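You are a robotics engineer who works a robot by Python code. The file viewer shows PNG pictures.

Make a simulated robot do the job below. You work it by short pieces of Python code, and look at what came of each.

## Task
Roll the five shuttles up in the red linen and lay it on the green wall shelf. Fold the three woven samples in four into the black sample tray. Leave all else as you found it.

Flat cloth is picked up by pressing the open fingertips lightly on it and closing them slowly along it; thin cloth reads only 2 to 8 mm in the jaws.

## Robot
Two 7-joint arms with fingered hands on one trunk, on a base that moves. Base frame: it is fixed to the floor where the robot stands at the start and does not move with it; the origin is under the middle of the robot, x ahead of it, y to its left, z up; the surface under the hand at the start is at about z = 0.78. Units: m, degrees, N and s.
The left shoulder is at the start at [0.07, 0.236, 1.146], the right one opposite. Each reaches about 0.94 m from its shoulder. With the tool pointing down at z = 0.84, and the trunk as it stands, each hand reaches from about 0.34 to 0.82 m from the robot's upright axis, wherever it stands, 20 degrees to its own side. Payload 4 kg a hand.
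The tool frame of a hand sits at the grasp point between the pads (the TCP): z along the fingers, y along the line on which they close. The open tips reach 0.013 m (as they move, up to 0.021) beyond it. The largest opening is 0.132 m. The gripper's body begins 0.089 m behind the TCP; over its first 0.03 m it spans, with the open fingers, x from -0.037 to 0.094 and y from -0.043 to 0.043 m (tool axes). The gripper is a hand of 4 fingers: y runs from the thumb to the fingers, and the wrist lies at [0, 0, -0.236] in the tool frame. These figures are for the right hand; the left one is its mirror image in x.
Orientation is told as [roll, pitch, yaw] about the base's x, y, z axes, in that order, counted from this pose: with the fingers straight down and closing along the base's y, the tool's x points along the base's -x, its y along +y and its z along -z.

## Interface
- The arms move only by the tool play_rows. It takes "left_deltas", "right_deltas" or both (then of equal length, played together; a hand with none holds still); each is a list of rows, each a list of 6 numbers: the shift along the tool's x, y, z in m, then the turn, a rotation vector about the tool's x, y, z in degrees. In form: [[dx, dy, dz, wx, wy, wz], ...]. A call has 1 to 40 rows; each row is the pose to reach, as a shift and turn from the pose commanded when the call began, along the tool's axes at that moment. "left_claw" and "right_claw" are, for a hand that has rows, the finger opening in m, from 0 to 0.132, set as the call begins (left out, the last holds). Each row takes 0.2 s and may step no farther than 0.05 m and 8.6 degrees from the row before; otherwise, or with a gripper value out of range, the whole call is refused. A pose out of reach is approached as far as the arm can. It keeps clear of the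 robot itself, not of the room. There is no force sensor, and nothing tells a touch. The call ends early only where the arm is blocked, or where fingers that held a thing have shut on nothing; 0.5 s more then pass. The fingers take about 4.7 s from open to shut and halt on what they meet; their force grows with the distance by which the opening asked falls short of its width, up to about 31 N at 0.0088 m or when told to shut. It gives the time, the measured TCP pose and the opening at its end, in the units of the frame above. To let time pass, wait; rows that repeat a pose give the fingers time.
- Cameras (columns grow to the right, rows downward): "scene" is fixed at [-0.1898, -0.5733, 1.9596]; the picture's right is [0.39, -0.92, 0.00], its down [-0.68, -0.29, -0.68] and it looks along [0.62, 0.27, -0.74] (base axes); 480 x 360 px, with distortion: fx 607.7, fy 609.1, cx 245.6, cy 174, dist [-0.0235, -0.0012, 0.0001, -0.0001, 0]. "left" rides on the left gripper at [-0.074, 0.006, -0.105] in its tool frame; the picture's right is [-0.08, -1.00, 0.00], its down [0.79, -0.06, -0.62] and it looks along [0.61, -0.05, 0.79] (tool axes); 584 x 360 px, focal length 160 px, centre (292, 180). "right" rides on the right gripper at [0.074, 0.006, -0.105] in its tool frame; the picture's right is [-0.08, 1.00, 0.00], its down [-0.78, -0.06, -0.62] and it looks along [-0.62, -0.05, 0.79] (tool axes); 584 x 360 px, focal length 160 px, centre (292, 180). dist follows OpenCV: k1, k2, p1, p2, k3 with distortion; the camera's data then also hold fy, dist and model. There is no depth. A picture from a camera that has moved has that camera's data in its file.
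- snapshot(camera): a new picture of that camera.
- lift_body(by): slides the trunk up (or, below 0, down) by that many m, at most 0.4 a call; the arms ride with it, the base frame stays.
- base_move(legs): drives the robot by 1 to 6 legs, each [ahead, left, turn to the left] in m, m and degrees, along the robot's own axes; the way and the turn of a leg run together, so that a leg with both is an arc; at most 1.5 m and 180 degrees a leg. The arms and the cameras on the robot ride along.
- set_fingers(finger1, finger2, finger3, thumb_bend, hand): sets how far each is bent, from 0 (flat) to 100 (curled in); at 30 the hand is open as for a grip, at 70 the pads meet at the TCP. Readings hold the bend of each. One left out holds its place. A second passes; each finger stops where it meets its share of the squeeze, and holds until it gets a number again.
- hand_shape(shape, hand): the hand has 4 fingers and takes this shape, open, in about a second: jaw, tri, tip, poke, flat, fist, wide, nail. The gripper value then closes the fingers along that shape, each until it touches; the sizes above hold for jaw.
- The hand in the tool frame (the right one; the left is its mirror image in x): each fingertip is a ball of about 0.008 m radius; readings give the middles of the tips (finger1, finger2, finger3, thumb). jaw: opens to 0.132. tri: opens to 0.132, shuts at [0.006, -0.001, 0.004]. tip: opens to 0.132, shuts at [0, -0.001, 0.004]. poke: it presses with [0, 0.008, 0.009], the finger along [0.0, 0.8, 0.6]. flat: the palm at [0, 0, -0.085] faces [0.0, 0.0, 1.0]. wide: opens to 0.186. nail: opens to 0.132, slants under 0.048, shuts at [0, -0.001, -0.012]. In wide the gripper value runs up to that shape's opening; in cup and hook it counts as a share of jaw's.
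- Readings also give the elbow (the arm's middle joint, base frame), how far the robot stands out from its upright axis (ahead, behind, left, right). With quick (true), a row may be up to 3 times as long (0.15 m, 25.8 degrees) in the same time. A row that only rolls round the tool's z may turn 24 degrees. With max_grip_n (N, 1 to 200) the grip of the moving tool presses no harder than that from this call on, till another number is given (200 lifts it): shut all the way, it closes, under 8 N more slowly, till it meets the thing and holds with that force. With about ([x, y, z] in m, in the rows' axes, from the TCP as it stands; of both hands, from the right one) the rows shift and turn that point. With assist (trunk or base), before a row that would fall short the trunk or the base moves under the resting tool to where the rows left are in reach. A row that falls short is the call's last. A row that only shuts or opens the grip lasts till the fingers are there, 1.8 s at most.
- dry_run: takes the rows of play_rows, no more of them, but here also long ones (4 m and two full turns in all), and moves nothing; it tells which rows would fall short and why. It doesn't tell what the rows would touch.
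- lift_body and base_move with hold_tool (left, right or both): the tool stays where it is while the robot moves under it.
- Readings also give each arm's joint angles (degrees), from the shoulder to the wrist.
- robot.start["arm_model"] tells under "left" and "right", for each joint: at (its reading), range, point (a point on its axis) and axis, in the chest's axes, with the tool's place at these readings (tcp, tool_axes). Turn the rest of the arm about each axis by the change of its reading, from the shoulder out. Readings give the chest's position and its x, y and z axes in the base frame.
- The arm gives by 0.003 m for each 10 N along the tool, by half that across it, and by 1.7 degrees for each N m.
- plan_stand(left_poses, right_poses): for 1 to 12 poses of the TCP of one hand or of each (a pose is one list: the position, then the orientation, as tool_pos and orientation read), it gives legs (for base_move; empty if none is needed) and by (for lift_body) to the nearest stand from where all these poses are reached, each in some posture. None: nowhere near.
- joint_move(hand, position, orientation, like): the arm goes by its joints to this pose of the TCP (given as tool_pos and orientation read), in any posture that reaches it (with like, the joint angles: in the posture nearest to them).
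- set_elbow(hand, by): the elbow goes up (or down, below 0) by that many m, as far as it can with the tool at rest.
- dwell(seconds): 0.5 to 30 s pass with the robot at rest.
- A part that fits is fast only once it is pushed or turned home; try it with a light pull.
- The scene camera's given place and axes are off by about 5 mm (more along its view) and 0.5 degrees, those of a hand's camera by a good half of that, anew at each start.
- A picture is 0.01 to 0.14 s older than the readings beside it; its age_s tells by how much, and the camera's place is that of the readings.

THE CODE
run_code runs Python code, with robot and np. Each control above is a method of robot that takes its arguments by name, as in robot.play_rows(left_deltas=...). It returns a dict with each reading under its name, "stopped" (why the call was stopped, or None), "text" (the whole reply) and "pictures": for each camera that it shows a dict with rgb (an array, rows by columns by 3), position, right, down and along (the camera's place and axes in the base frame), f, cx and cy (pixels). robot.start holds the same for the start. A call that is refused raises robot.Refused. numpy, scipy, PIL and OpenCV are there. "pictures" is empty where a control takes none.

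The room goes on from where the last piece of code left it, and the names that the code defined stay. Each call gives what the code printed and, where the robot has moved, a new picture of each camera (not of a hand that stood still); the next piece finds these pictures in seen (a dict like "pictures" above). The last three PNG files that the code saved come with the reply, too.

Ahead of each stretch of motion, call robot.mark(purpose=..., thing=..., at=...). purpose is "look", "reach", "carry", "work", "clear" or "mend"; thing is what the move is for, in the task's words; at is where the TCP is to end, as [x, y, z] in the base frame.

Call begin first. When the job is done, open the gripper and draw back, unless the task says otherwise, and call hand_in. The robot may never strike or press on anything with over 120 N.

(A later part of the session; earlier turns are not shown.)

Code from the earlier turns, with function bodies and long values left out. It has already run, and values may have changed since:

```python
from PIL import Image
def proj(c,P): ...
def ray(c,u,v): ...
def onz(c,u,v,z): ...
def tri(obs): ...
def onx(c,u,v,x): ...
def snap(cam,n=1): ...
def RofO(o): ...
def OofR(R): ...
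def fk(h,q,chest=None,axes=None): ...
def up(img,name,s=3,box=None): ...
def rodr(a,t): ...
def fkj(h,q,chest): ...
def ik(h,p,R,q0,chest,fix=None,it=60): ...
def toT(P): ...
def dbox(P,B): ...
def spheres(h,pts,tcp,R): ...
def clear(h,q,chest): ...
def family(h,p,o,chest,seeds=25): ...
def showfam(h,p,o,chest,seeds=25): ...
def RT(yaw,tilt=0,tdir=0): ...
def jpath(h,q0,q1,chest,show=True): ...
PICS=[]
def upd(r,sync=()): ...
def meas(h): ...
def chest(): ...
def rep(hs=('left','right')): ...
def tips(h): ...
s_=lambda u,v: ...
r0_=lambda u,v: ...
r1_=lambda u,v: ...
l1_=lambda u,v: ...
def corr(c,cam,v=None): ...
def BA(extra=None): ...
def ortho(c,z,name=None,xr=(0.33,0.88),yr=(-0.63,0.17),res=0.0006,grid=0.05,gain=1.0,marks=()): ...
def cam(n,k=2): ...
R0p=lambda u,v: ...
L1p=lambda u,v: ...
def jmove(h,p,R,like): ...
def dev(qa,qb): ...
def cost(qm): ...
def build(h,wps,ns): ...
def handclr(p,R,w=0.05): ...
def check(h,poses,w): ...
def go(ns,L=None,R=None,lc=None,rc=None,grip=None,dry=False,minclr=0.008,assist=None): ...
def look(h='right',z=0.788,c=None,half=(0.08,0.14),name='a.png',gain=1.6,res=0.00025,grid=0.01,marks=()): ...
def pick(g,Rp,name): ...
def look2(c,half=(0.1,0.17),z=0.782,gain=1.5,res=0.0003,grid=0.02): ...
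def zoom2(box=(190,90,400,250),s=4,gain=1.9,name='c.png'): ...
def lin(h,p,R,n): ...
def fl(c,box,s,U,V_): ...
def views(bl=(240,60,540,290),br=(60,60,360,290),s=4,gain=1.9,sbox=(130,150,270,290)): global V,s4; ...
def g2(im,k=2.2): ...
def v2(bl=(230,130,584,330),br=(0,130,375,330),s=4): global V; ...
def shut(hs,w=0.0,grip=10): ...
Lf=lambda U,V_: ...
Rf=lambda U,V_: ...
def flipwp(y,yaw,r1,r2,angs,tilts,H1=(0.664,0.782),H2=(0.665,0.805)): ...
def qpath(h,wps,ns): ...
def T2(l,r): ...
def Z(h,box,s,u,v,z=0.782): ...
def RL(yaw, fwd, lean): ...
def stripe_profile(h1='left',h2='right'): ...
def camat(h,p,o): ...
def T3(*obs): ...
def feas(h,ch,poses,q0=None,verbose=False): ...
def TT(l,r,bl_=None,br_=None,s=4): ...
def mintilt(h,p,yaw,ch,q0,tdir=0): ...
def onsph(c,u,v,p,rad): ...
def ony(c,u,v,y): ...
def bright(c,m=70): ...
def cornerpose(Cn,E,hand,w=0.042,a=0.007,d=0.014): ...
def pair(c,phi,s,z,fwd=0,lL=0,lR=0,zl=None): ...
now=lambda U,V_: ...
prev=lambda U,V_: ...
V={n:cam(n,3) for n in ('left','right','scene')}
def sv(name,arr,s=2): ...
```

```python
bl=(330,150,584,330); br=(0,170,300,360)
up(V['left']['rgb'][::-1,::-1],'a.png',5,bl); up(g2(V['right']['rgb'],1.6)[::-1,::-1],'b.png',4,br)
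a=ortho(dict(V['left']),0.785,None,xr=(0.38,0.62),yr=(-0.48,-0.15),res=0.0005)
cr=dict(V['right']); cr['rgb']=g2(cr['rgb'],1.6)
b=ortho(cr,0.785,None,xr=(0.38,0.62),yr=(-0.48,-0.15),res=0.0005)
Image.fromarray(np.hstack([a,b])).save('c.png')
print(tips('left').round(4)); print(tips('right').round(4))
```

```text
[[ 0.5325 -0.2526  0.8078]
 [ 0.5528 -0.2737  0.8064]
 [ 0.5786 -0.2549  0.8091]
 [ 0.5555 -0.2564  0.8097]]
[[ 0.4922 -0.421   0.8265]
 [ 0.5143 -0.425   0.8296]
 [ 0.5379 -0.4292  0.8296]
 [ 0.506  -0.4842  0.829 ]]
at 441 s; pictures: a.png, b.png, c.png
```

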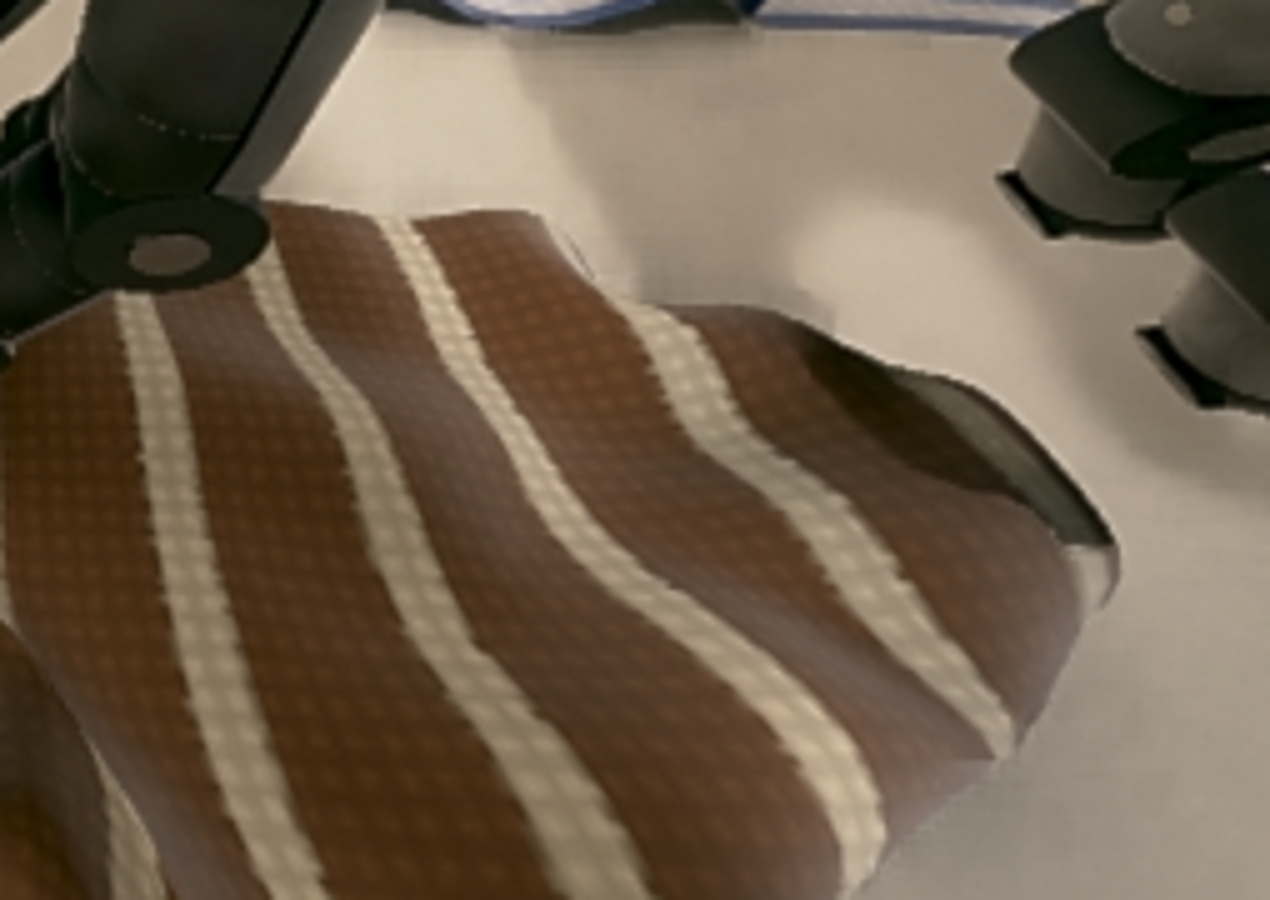

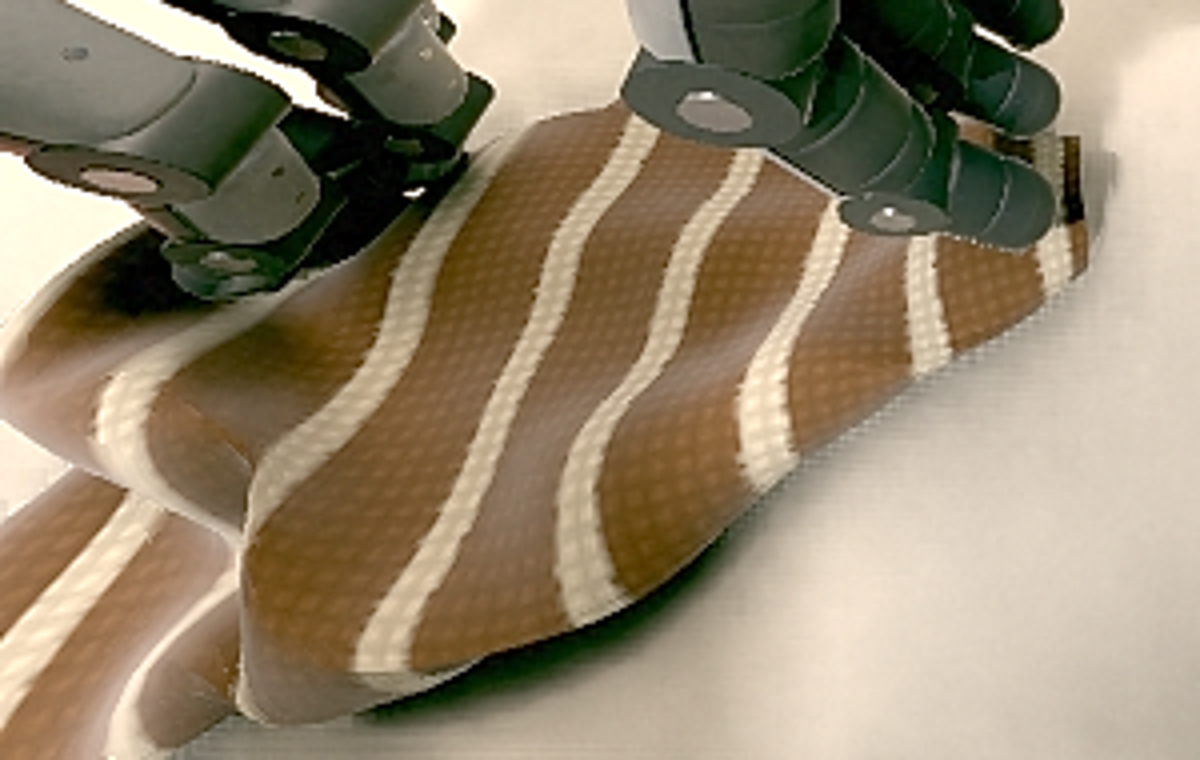

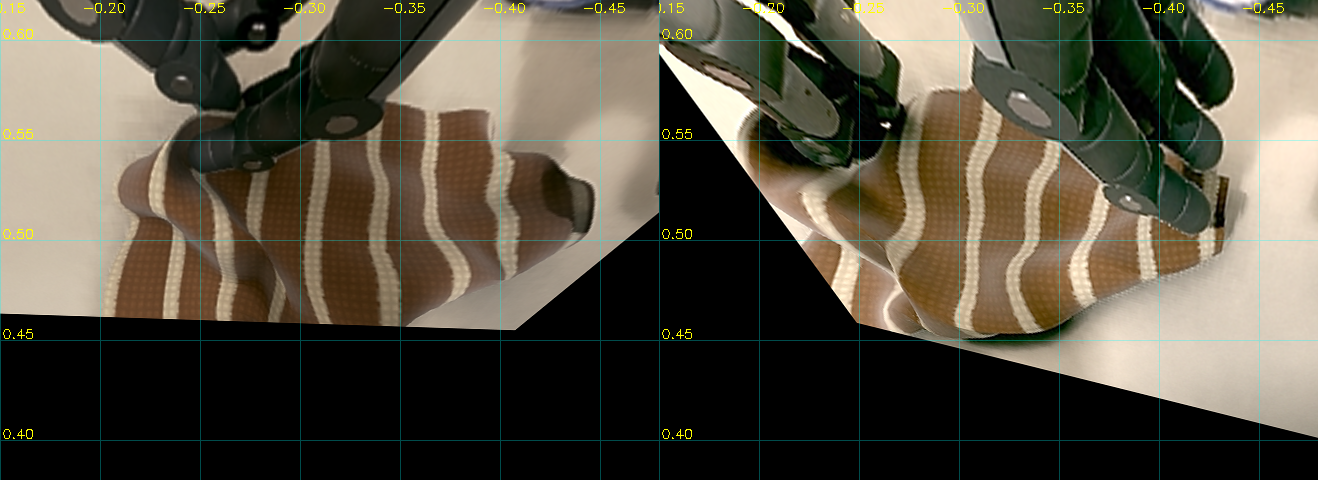

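```python
for nm,l,r in [('hem light/dark',(1115,548),(1085,220)),('stripe1 light/dark',(1090,545),(1050,226)),('dark end a',(905,378),(1047,138)),('dark end b',(950,385),(1047,138)),('dark end c',(950,375),(1080,138)),('stripe1 near end',(1090,600),(1060,285)),('stripe2 near',(1005,750),(932,368)),('stripe3 near',(855,890),(770,485))]:
    print(nm,TT(l,r,bl,br,5)[0] if False else T3(fl(V['left'],bl,5,*l),fl(V['right'],br,4,*r)))
up(g2(V['left']['rgb'],1.5)[::-1,::-1],'a.png',10,(470,190,570,290))
up(g2(V['right']['rgb'],2.5)[::-1,::-1],'b.png',10,(200,180,300,280))
```

```text
hem light/dark (array([ 0.5026, -0.4325,  0.7922]), array([0.0004, 0.0004]))
stripe1 light/dark (array([ 0.5021, -0.4245,  0.7953]), array([0., 0.]))
dark end a (array([ 0.5278, -0.4265,  0.7916]), array([0.0006, 0.0006]))
dark end b (array([ 0.5251, -0.4267,  0.7955]), array([0.0006, 0.0006]))
dark end c (array([ 0.5275, -0.435 ,  0.7904]), array([0.0004, 0.0004]))
stripe1 near end (array([ 0.4936, -0.4248,  0.7889]), array([0.003, 0.003]))
stripe2 near (array([ 0.4802, -0.3965,  0.7909]), array([0.001, 0.001]))
stripe3 near (array([ 0.4677, -0.367 ,  0.7913]), array([0.0018, 0.0018]))
at 441 s; pictures: a.png, b.png
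```

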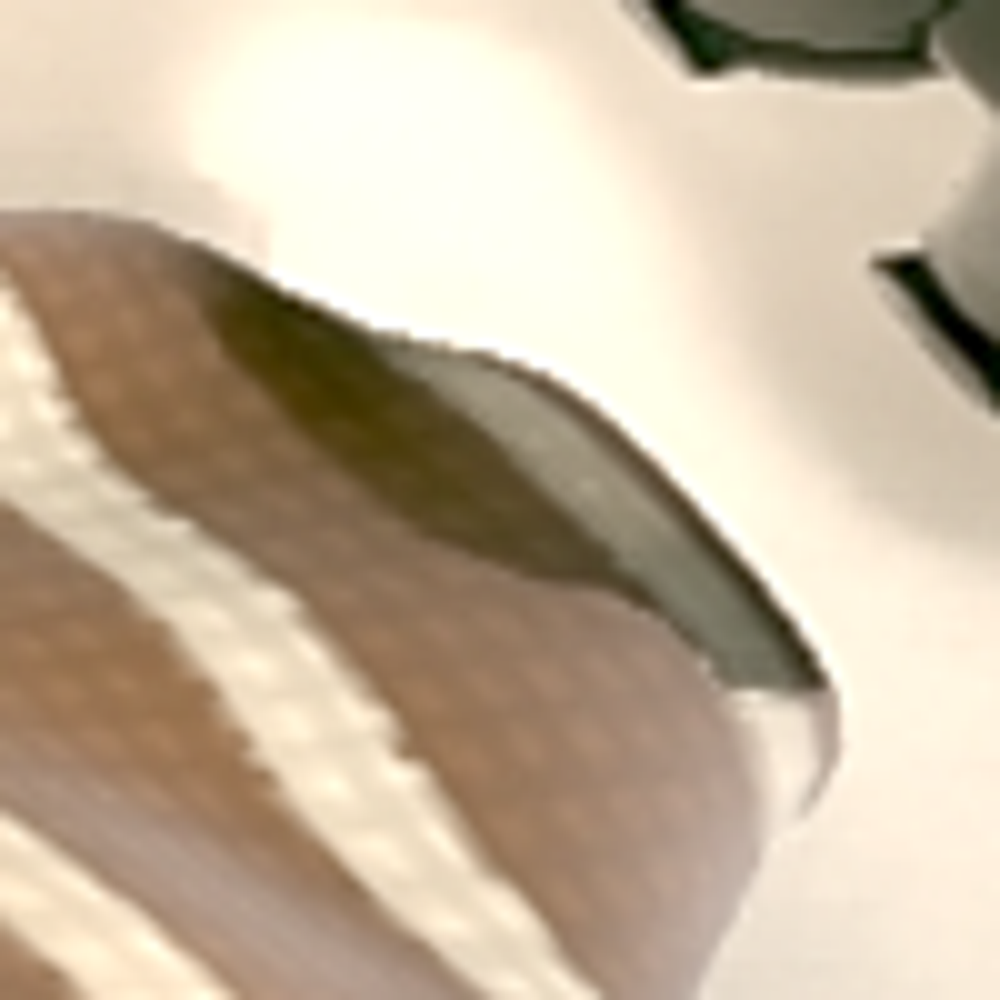

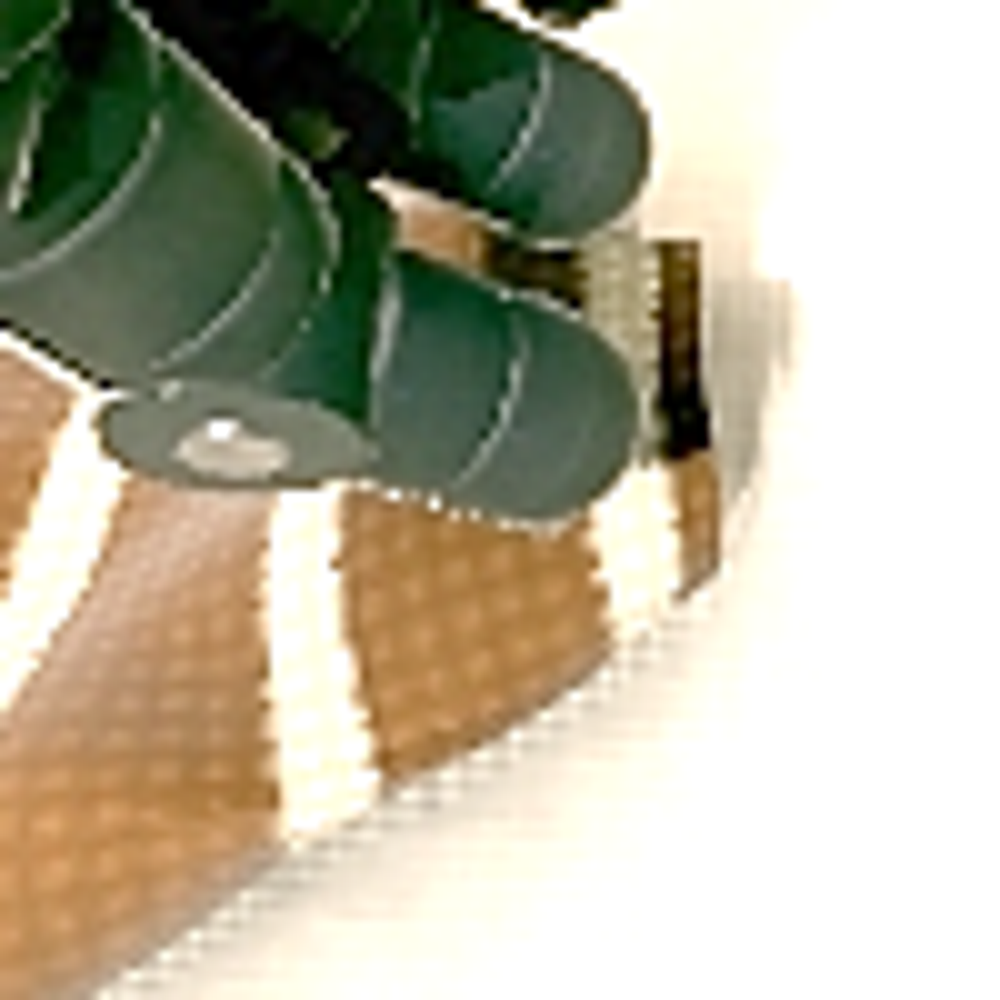

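```python
print(len(PICS))
rows=[]
for P in PICS[-4:]:
    print({k:np.round(v['position'],3).tolist() for k,v in P.items()})
    ims=[]
    for h in('left','right'):
        if h in P:
            c=corr(P[h],h); c=dict(c); c['rgb']=g2(c['rgb'],1.3)
            ims.append(ortho(c,0.785,None,xr=(0.42,0.62),yr=(-0.52,-0.18),res=0.0006))
        else: ims.append(np.zeros((333,566,3),np.uint8))
    rows.append(np.hstack([i[:333,:566] for i in ims]))
Image.fromarray(np.vstack(rows)).save('c.png')
```

```text
1
{'scene': [-0.19, -0.573, 1.96], 'right': [0.365, -0.518, 1.074], 'left': [0.634, 0.042, 1.2]}
at 441 s; pictures: c.png
```

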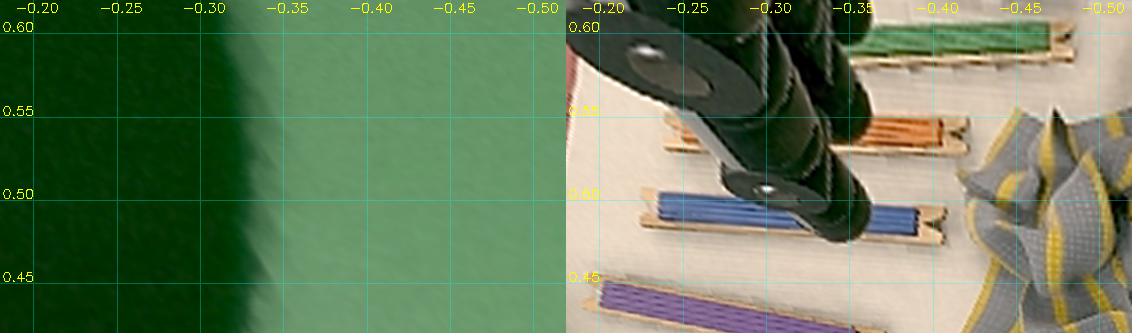

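```python
robot.mark(purpose='mend',thing='brown woven sample',at=[0.548,-0.195,0.812])
r=upd(robot.base_move(legs=[[-0.007,0.06,0]]),sync=('left','right')); rep()
V={n:cam(n,3) for n in ('left','right')}
bl=(330,150,584,330); br=(0,170,300,360)
up(V['left']['rgb'][::-1,::-1],'a.png',4,bl); up(g2(V['right']['rgb'],1.6)[::-1,::-1],'b.png',4,br)
def oo(z=0.785,xr=(0.38,0.62),yr=(-0.48,-0.15),res=0.0005,gl=1.0,gr=1.6,name='c.png'):
    cl=dict(V['left']); cl['rgb']=g2(cl['rgb'],gl) if gl!=1 else cl['rgb']
    cr=dict(V['right']); cr['rgb']=g2(cr['rgb'],gr)
    Image.fromarray(np.hstack([ortho(cl,z,None,xr=xr,yr=yr,res=res),ortho(cr,z,None,xr=xr,yr=yr,res=res)])).save(name)
oo(yr=(-0.44,-0.11))
```

```text
left p [ 0.5479 -0.1936  0.8115] o [0.0, 1.0, 173.8] err [0. 0. 0.] [0. 0. 0.] w 0.0 q [ 25  -2  -2  61   5 -85 -98] clr [0.039 0.233]
right p [ 0.503  -0.393   0.8342] o [0.3, -2.6, -9.7] err [0. 0. 0.] [0. 0. 0.] w 0.0414 q [ 29  -9 -24  58 -36 -84 -19] clr [0.056 0.273]
t 443.9 base [-0.0625, -0.4104, 0.1] chest [-0.0573, -0.4052, 1.4049]
at 444 s; pictures: scene, right, left, a.png, b.png, c.png
```

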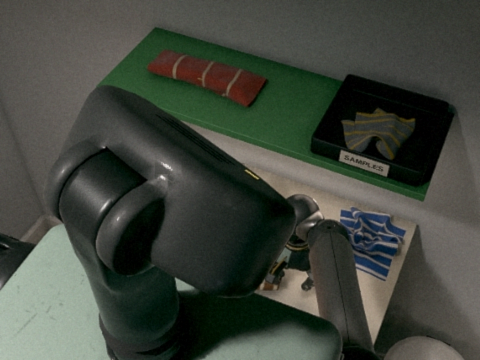

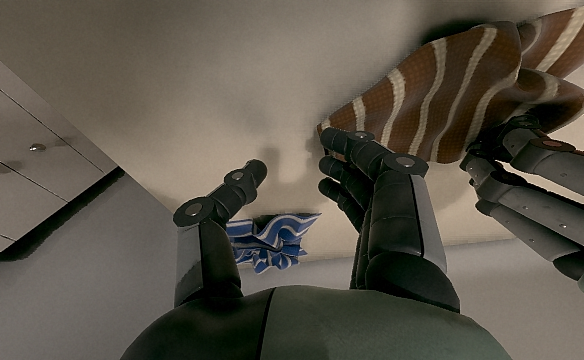

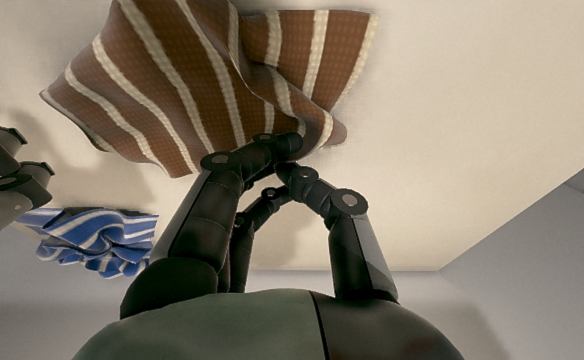

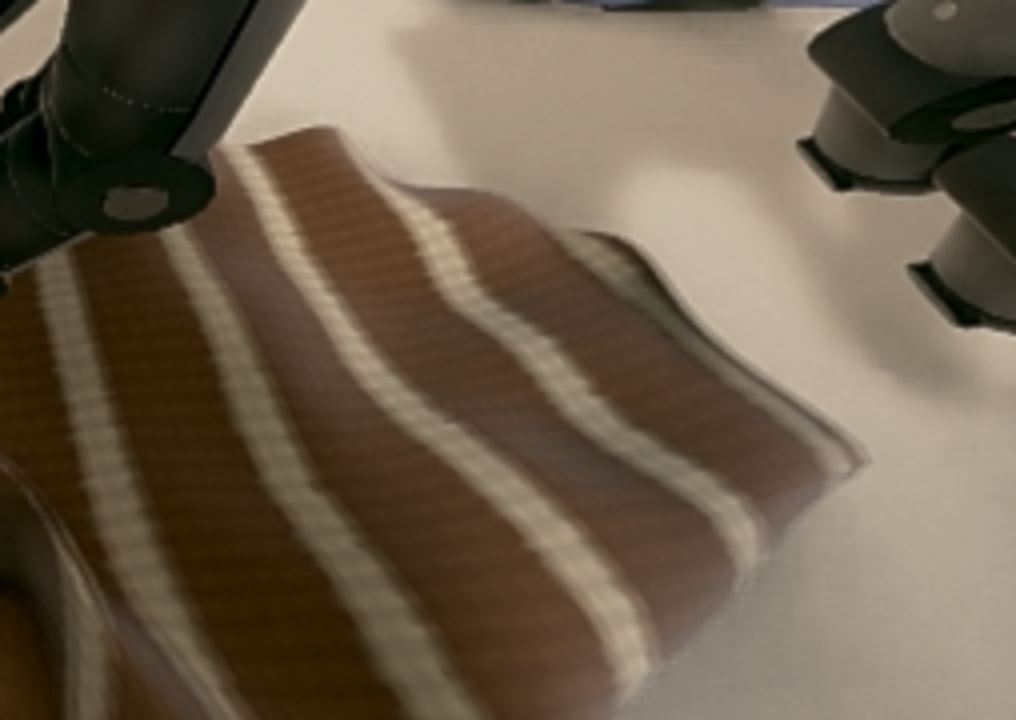

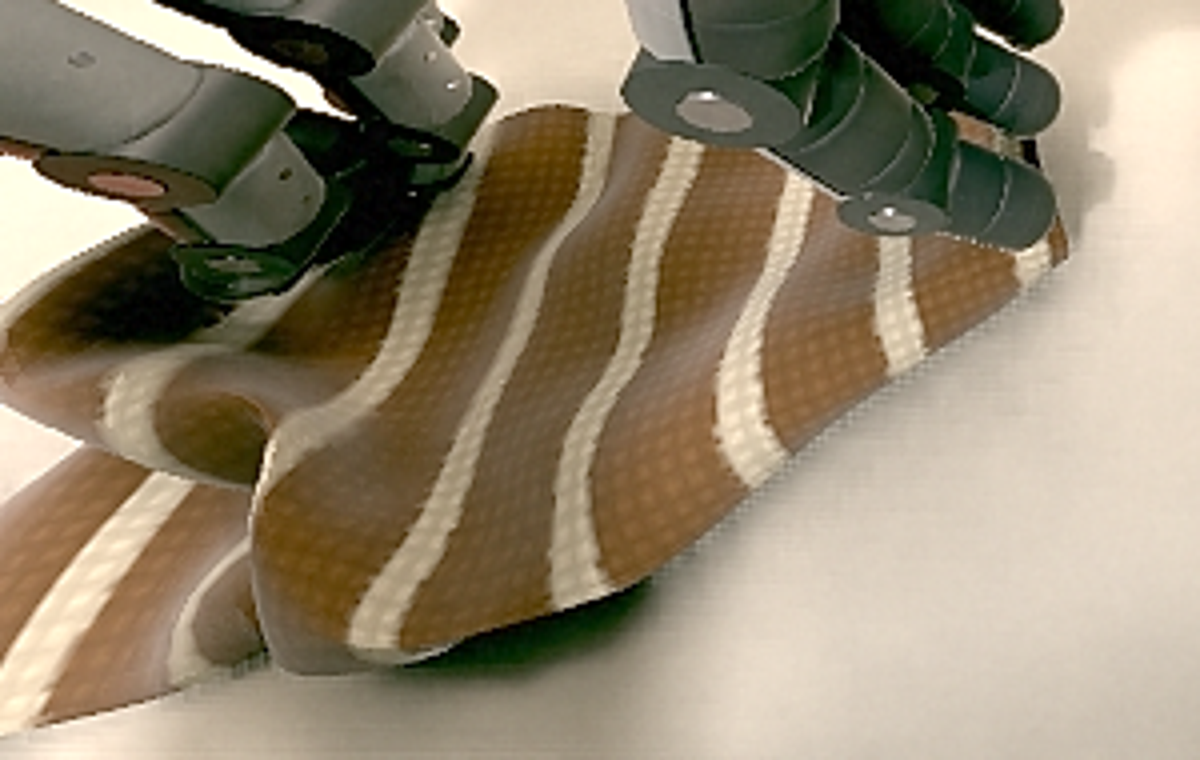

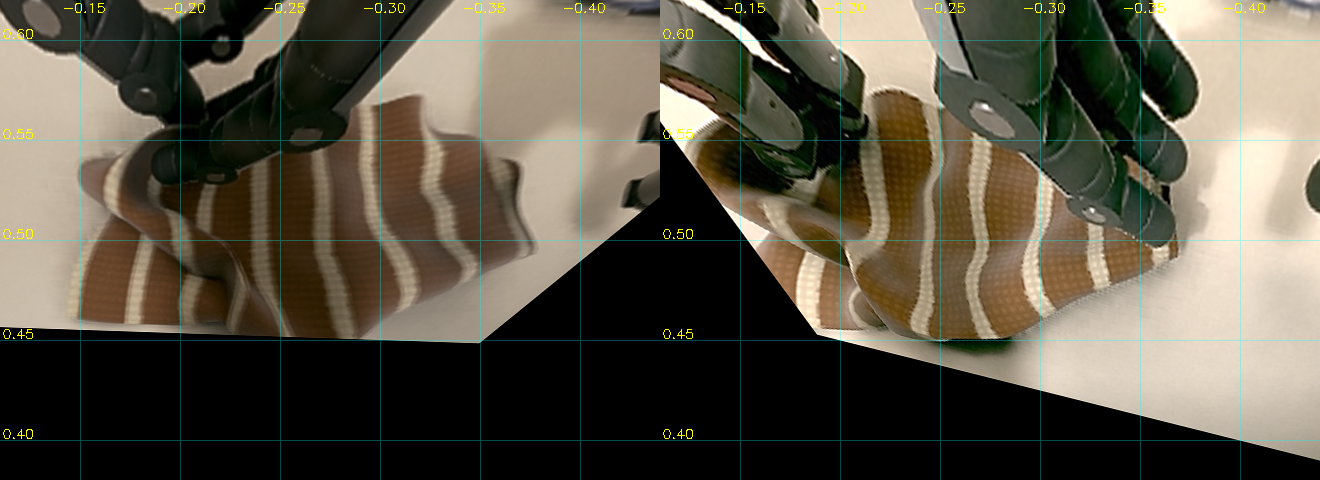

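```python
robot.mark(purpose='mend',thing='brown woven sample',at=[0.45,-0.22,1.04])
go([5,7],L=[((0.52,-0.20,0.90),RT(174,5)),((0.45,-0.22,1.04),RT(180,15))])
V={n:cam(n,3) for n in ('left','right','scene')}
up(V['left']['rgb'][::-1,::-1],'a.png',2); up(g2(V['right']['rgb'],1.6)[::-1,::-1],'b.png',2); up(g2(V['scene']['rgb'],1.3),'c.png',2)
```

```text
left n 12 step 0.030 2.3 min clr arm/shelf,arm/wall,hand/shelf,hand/wall [0.024 0.234 0.096 0.24 ] ikfail [10, 11] q_end [   9.    1.   -9.  121.   -0. -114.  -81.]
left p [ 0.4492 -0.2216  1.0402] o [0.1, 14.8, 179.8] err [-0.8 -1.6  0.2] [-0.1  0.2 -0.2] w 0.0 q [  10    5  -13  121   10 -115  -85] clr [0.113 0.353]
t 447.0 base [-0.0625, -0.4107, 0.1] chest [-0.0577, -0.4076, 1.4047]
at 448 s; pictures: scene, left, a.png, b.png, c.png
```

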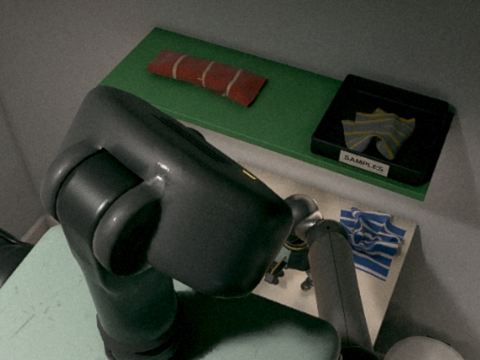

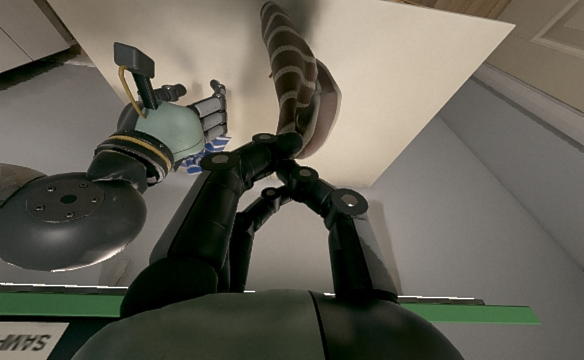

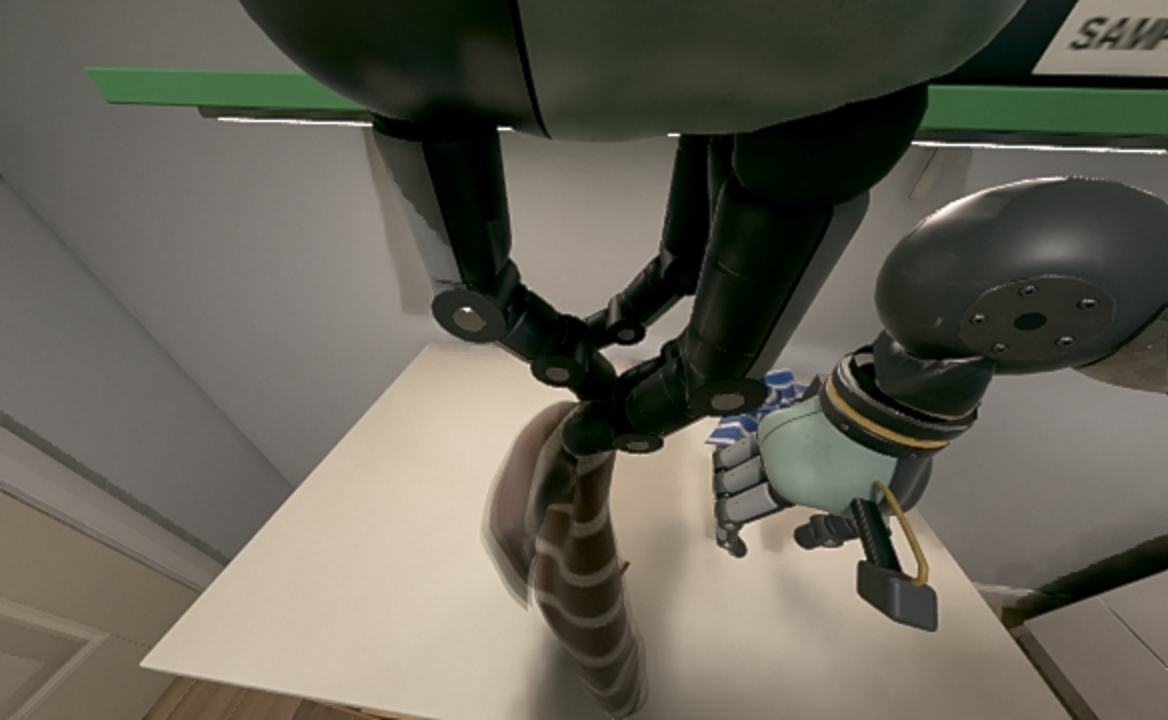

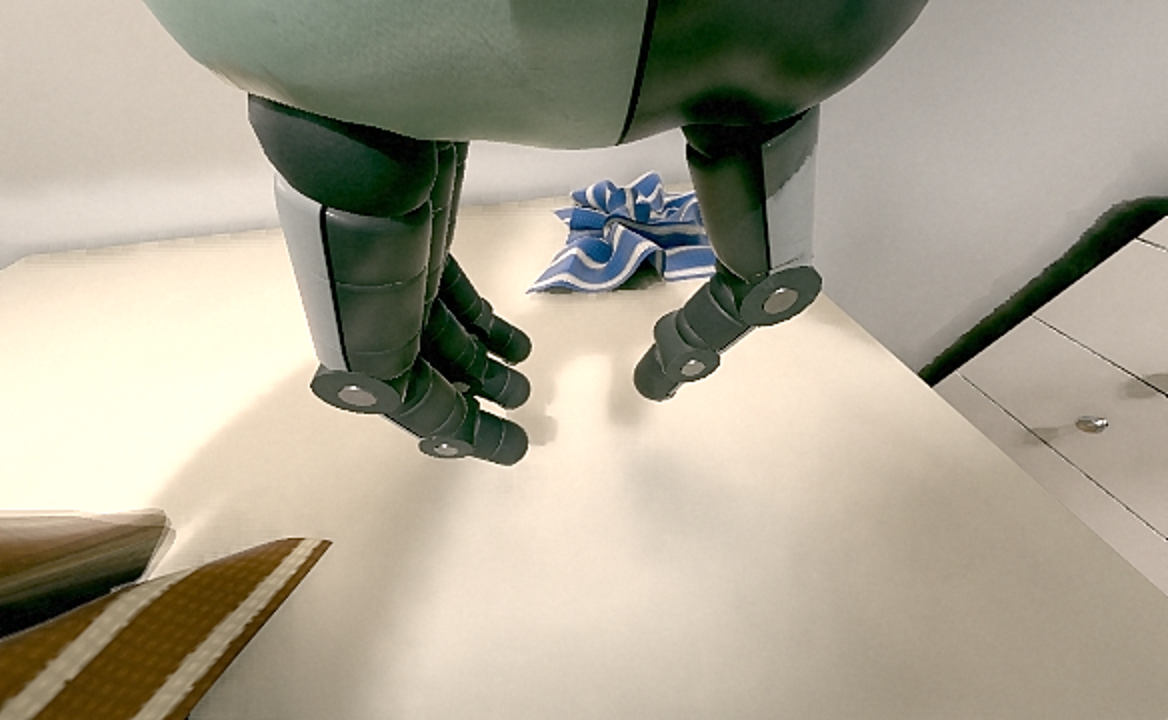

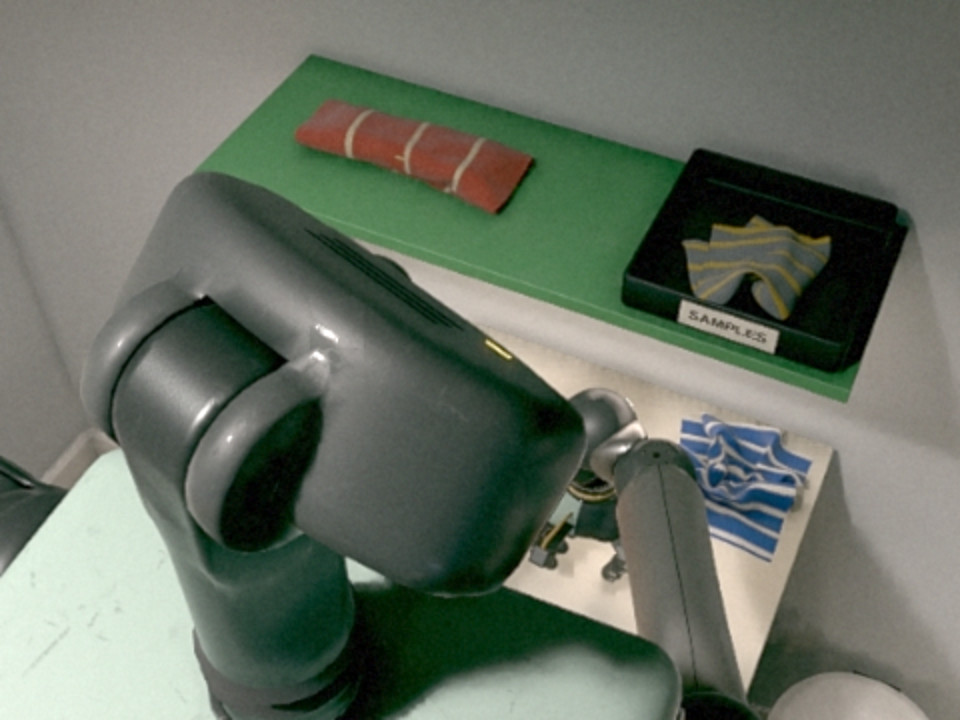

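```python
V={n:cam(n,2) for n in ('left','right')}
bl=(200,170,400,360); br=(0,200,250,360)
up(g2(V['left']['rgb'],1.6)[::-1,::-1],'a.png',5,bl); up(g2(V['right']['rgb'],1.6)[::-1,::-1],'b.png',5,br)
print(V['left']['position'],V['right']['position'])
```

```text
[ 0.3541963  -0.2261393   1.12071587] [ 0.42659517 -0.37849934  0.9364152 ]
at 450 s; pictures: a.png, b.png
```

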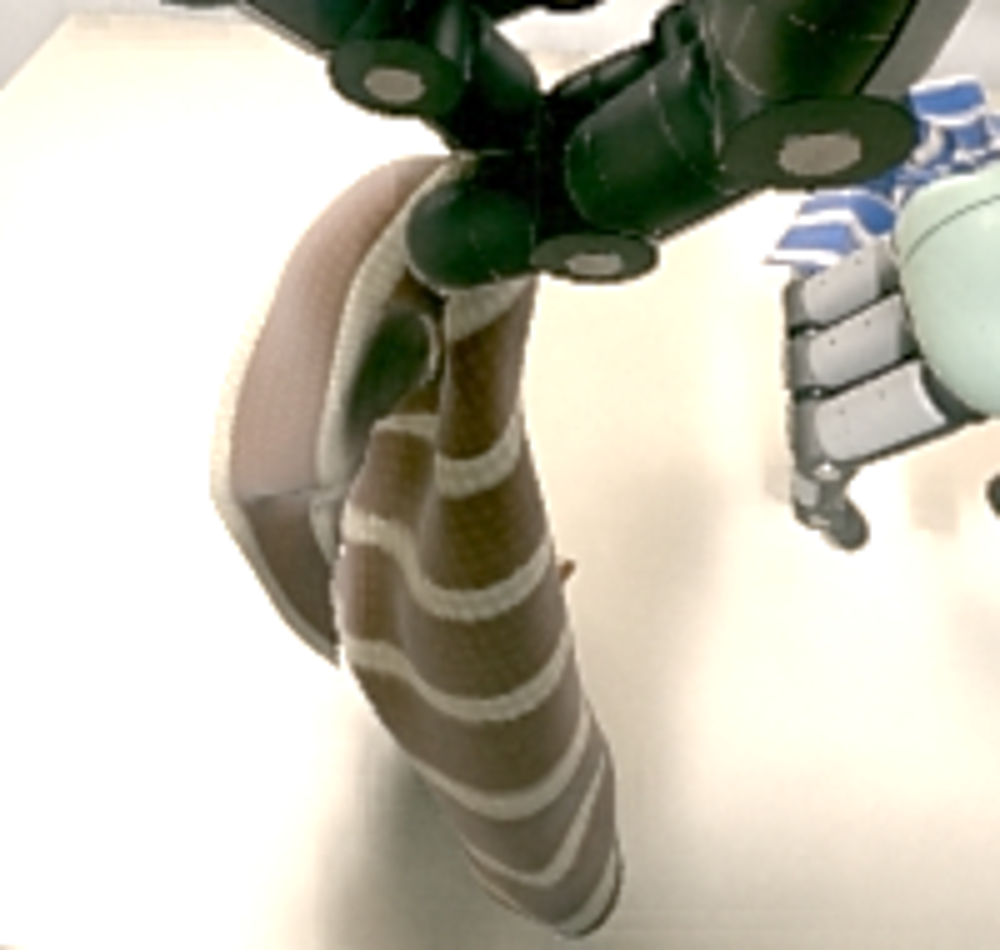

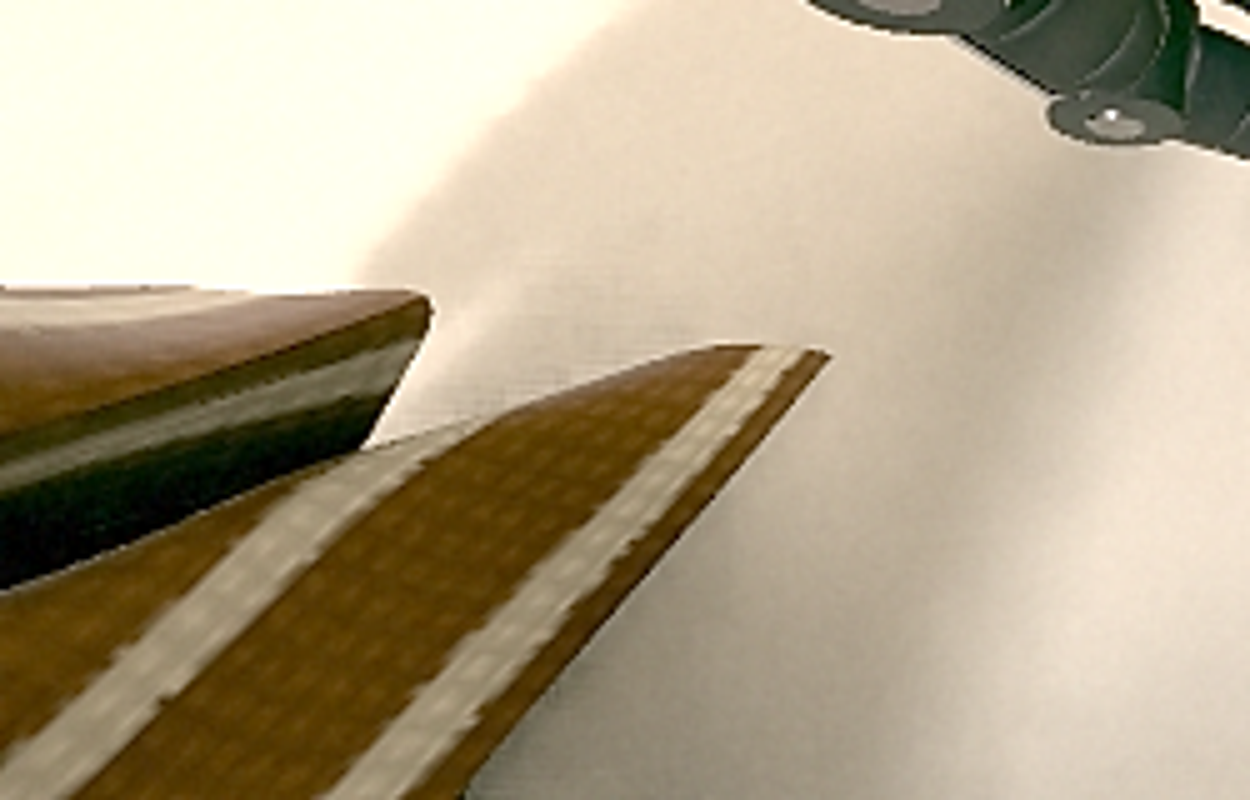

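```python
print('corner',T3(fl(V['left'],bl,5,575,562),fl(V['right'],br,5,830,353)))
cL,a,b=fl(V['left'],bl,5,590,935)
for z in (0.80,0.84,0.88,0.92): print('tube end',z,onz(cL,a,b,z).round(3))
c_,a,b=fl(V['right'],br,5,432,300)
for y in (-0.25,-0.22,-0.2,-0.18): print('2nd',ony(c_,a,b,y).round(3))
c_,a,b=fl(V['right'],br,5,465,800)
for y in (-0.27,-0.25,-0.22,-0.2): print('hem at bottom of picture',ony(c_,a,b,y).round(3))
c_,a,b=fl(V['right'],br,5,830,353)
for y in (-0.29,-0.27,-0.25,-0.22,-0.2): print('corner ray',ony(c_,a,b,y).round(3))
```

```text
corner (array([ 0.4887, -0.2687,  0.7686]), array([0.0006, 0.0006]))
tube end 0.8 [ 0.386 -0.265  0.8  ]
tube end 0.84 [ 0.382 -0.26   0.84 ]
tube end 0.88 [ 0.378 -0.255  0.88 ]
tube end 0.92 [ 0.374 -0.25   0.92 ]
2nd [ 0.489 -0.25   0.822]
2nd [ 0.503 -0.22   0.796]
2nd [ 0.513 -0.2    0.778]
2nd [ 0.523 -0.18   0.76 ]
hem at bottom of picture [ 0.436 -0.27   0.812]
hem at bottom of picture [ 0.438 -0.25   0.789]
hem at bottom of picture [ 0.44  -0.22   0.754]
hem at bottom of picture [ 0.442 -0.2    0.731]
corner ray [ 0.476 -0.29   0.801]
corner ray [ 0.487 -0.27   0.77 ]
corner ray [ 0.499 -0.25   0.74 ]
corner ray [ 0.515 -0.22   0.694]
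corner ray [ 0.527 -0.2    0.663]
at 450 s; pictures: none, as the robot has not moved
```

```python
robot.mark(purpose='look',thing='brown woven sample',at=[0.50,-0.385,0.93])
Rl=RT(40,32,40)
# preview
for P_ in ([0.449,-0.2216,1.04],[0.483,-0.277,0.78],[0.384,-0.262,0.82],[0.50,-0.22,0.80]):
    c=dict(V['right']); p0,R0_=meas('right'); M=Rl@R0_.T; c['position']=np.array([0.50,-0.385,0.93])+M@(np.array(c['position'])-p0)
    for k in('right','down','along'): c[k]=M@np.array(c[k])
    print(np.round(proj(c,np.array(P_))),c['position'].round(3))
go([9],R=[((0.50,-0.385,0.93),Rl)],dry=True)
```

```text
[476. 299.] [ 0.407 -0.458  0.981]
[356.  86.] [ 0.407 -0.458  0.981]
[466.  47.] [ 0.407 -0.458  0.981]
[368. 120.] [ 0.407 -0.458  0.981]
  right n 9 step 0.016 9.5 min clr arm/shelf,arm/wall,hand/shelf,hand/wall [0.057 0.274 0.116 0.263] ikfail [] q_end [ 21.  10. -32.  93. -54. -62. -39.]
at 450 s; pictures: scene
```

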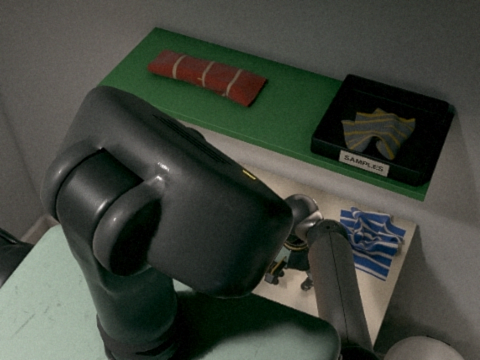

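```python
def view(h,p,Rm):
    c=dict(V[h]); p0,R0_=meas(h); M=Rm@R0_.T; c['position']=np.array(p)+M@(np.array(c['position'])-p0)
    for k in('right','down','along'): c[k]=M@np.array(c[k])
    return c
pts=[[0.449,-0.2216,1.04],[0.47,-0.25,0.9],[0.483,-0.277,0.78],[0.384,-0.262,0.82],[0.50,-0.22,0.80]]
for p,Rm,nm in [((0.50,-0.40,0.93),RT(10,25,40),'a'),((0.52,-0.40,0.93),RT(0,25,70),'b'),((0.50,-0.42,0.92),RT(10,30,50),'c'),((0.54,-0.38,0.93),RT(5,30,60),'d'),((0.54,-0.38,0.90),RT(0,35,60),'e')]:
    c=view('right',p,Rm); print(nm,c['position'].round(3),[np.round(proj(c,np.array(P_))).tolist() for P_ in pts])
```

```text
a [ 0.397 -0.434  1.   ] [[729.0, 250.0], [438.0, 110.0], [354.0, 66.0], [454.0, -56.0], [387.0, 87.0]]
b [ 0.432 -0.436  1.017] [[923.0, 46.0], [423.0, 63.0], [326.0, 62.0], [380.0, -74.0], [364.0, 73.0]]
c [ 0.398 -0.464  0.985] [[689.0, 213.0], [440.0, 107.0], [353.0, 66.0], [452.0, -49.0], [384.0, 84.0]]
d [ 0.443 -0.424  1.002] [[939.0, 79.0], [427.0, 43.0], [318.0, 30.0], [403.0, -168.0], [359.0, 50.0]]
e [ 0.439 -0.423  0.968] [[1277.0, 43.0], [453.0, 33.0], [317.0, 26.0], [418.0, -241.0], [362.0, 42.0]]
at 450 s; pictures: none, as the robot has not moved
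```

```python
p=(0.48,-0.405,0.93); Rm=RT(22,24,35)
c=view('right',p,Rm); print(c['position'].round(3),[np.round(proj(c,np.array(P_))).tolist() for P_ in pts])
robot.mark(purpose='look',thing='brown woven sample',at=list(p))
go([8],R=[(p,Rm)])
V={n:cam(n,2) for n in ('left','right')}
br=(0,130,300,360)
up(g2(V['right']['rgb'],1.8)[::-1,::-1],'b.png',4,br)
```

```text
[ 0.38  -0.45   0.998] [[569.0, 296.0], [416.0, 155.0], [357.0, 97.0], [451.0, 32.0], [381.0, 121.0]]
  right n 8 step 0.018 7.0 min clr arm/shelf,arm/wall,hand/shelf,hand/wall [0.057 0.274 0.128 0.274] ikfail [] q_end [ 14.  -4. -15.  94. -61. -81. -34.]
right p [ 0.4802 -0.4065  0.93  ] o [5.7, -23.3, 20.8] err [ 0.2 -1.5  0. ] [-0.  0. -0.] w 0.0414 q [ 14  -4 -16  95 -62 -81 -33] clr [0.112 0.321]
t 452.1 base [-0.0625, -0.4107, 0.1] chest [-0.0582, -0.4079, 1.4047]
at 452 s; pictures: scene, right, b.png
```

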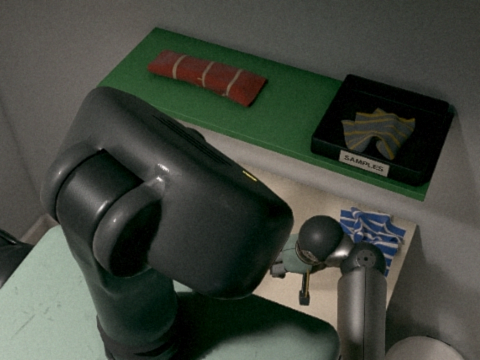

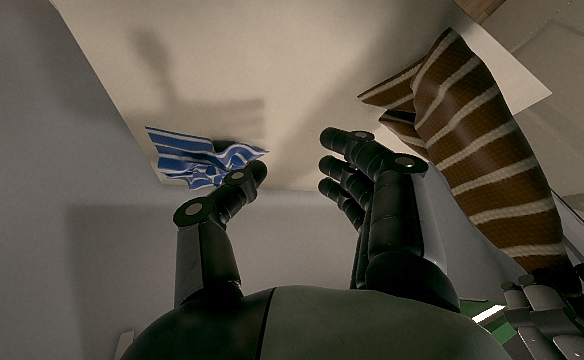

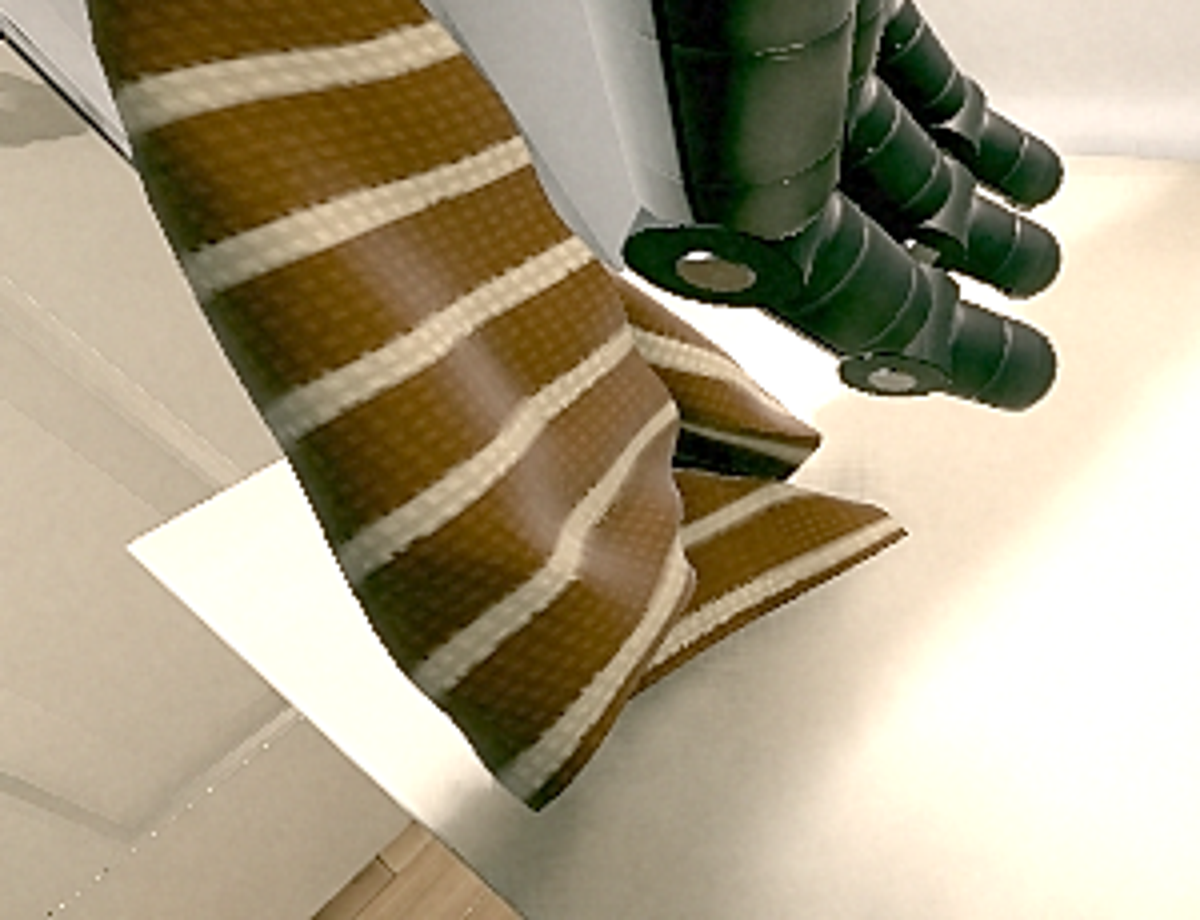

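```python
V={n:cam(n,4) for n in ('left','right')}
print('tube end',T3(fl(V['left'],bl,5,585,935),fl(V['right'],br,4,540,808)))
print('B',T3(fl(V['left'],bl,5,575,562),fl(V['right'],br,4,906,532)))
for nm,uv in [('A crest',(692,570)),('s2',(678,410)),('s3',(632,330)),('s4',(585,245)),('s5',(528,145)),('s6',(455,35)),('D',(820,438))]:
    c_,a,b=fl(V['right'],br,4,*uv); print(nm,[ony(c_,a,b,y).round(3) for y in(-0.26,-0.245,-0.23)])
up(g2(V['right']['rgb'],2.5)[::-1,::-1],'b.png',10,(120,200,240,310))
```

```text
tube end (array([ 0.3838, -0.2619,  0.8128]), array([0.0005, 0.0005]))
B (array([ 0.4894, -0.2688,  0.7674]), array([0.0001, 0.0001]))
A crest [array([ 0.433, -0.26 ,  0.829]), array([ 0.438, -0.245,  0.816]), array([ 0.442, -0.23 ,  0.802])]
s2 [array([ 0.453, -0.26 ,  0.875]), array([ 0.459, -0.245,  0.865]), array([ 0.465, -0.23 ,  0.855])]
s3 [array([ 0.455, -0.26 ,  0.903]), array([ 0.461, -0.245,  0.896]), array([ 0.467, -0.23 ,  0.888])]
s4 [array([ 0.457, -0.26 ,  0.929]), array([ 0.463, -0.245,  0.924]), array([ 0.469, -0.23 ,  0.918])]
s5 [array([ 0.459, -0.26 ,  0.956]), array([ 0.465, -0.245,  0.953]), array([ 0.471, -0.23 ,  0.949])]
s6 [array([ 0.459, -0.26 ,  0.982]), array([ 0.465, -0.245,  0.98 ]), array([ 0.471, -0.23 ,  0.979])]
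D [array([ 0.483, -0.26 ,  0.828]), array([ 0.491, -0.245,  0.815]), array([ 0.499, -0.23 ,  0.802])]
at 452 s; pictures: b.png
```

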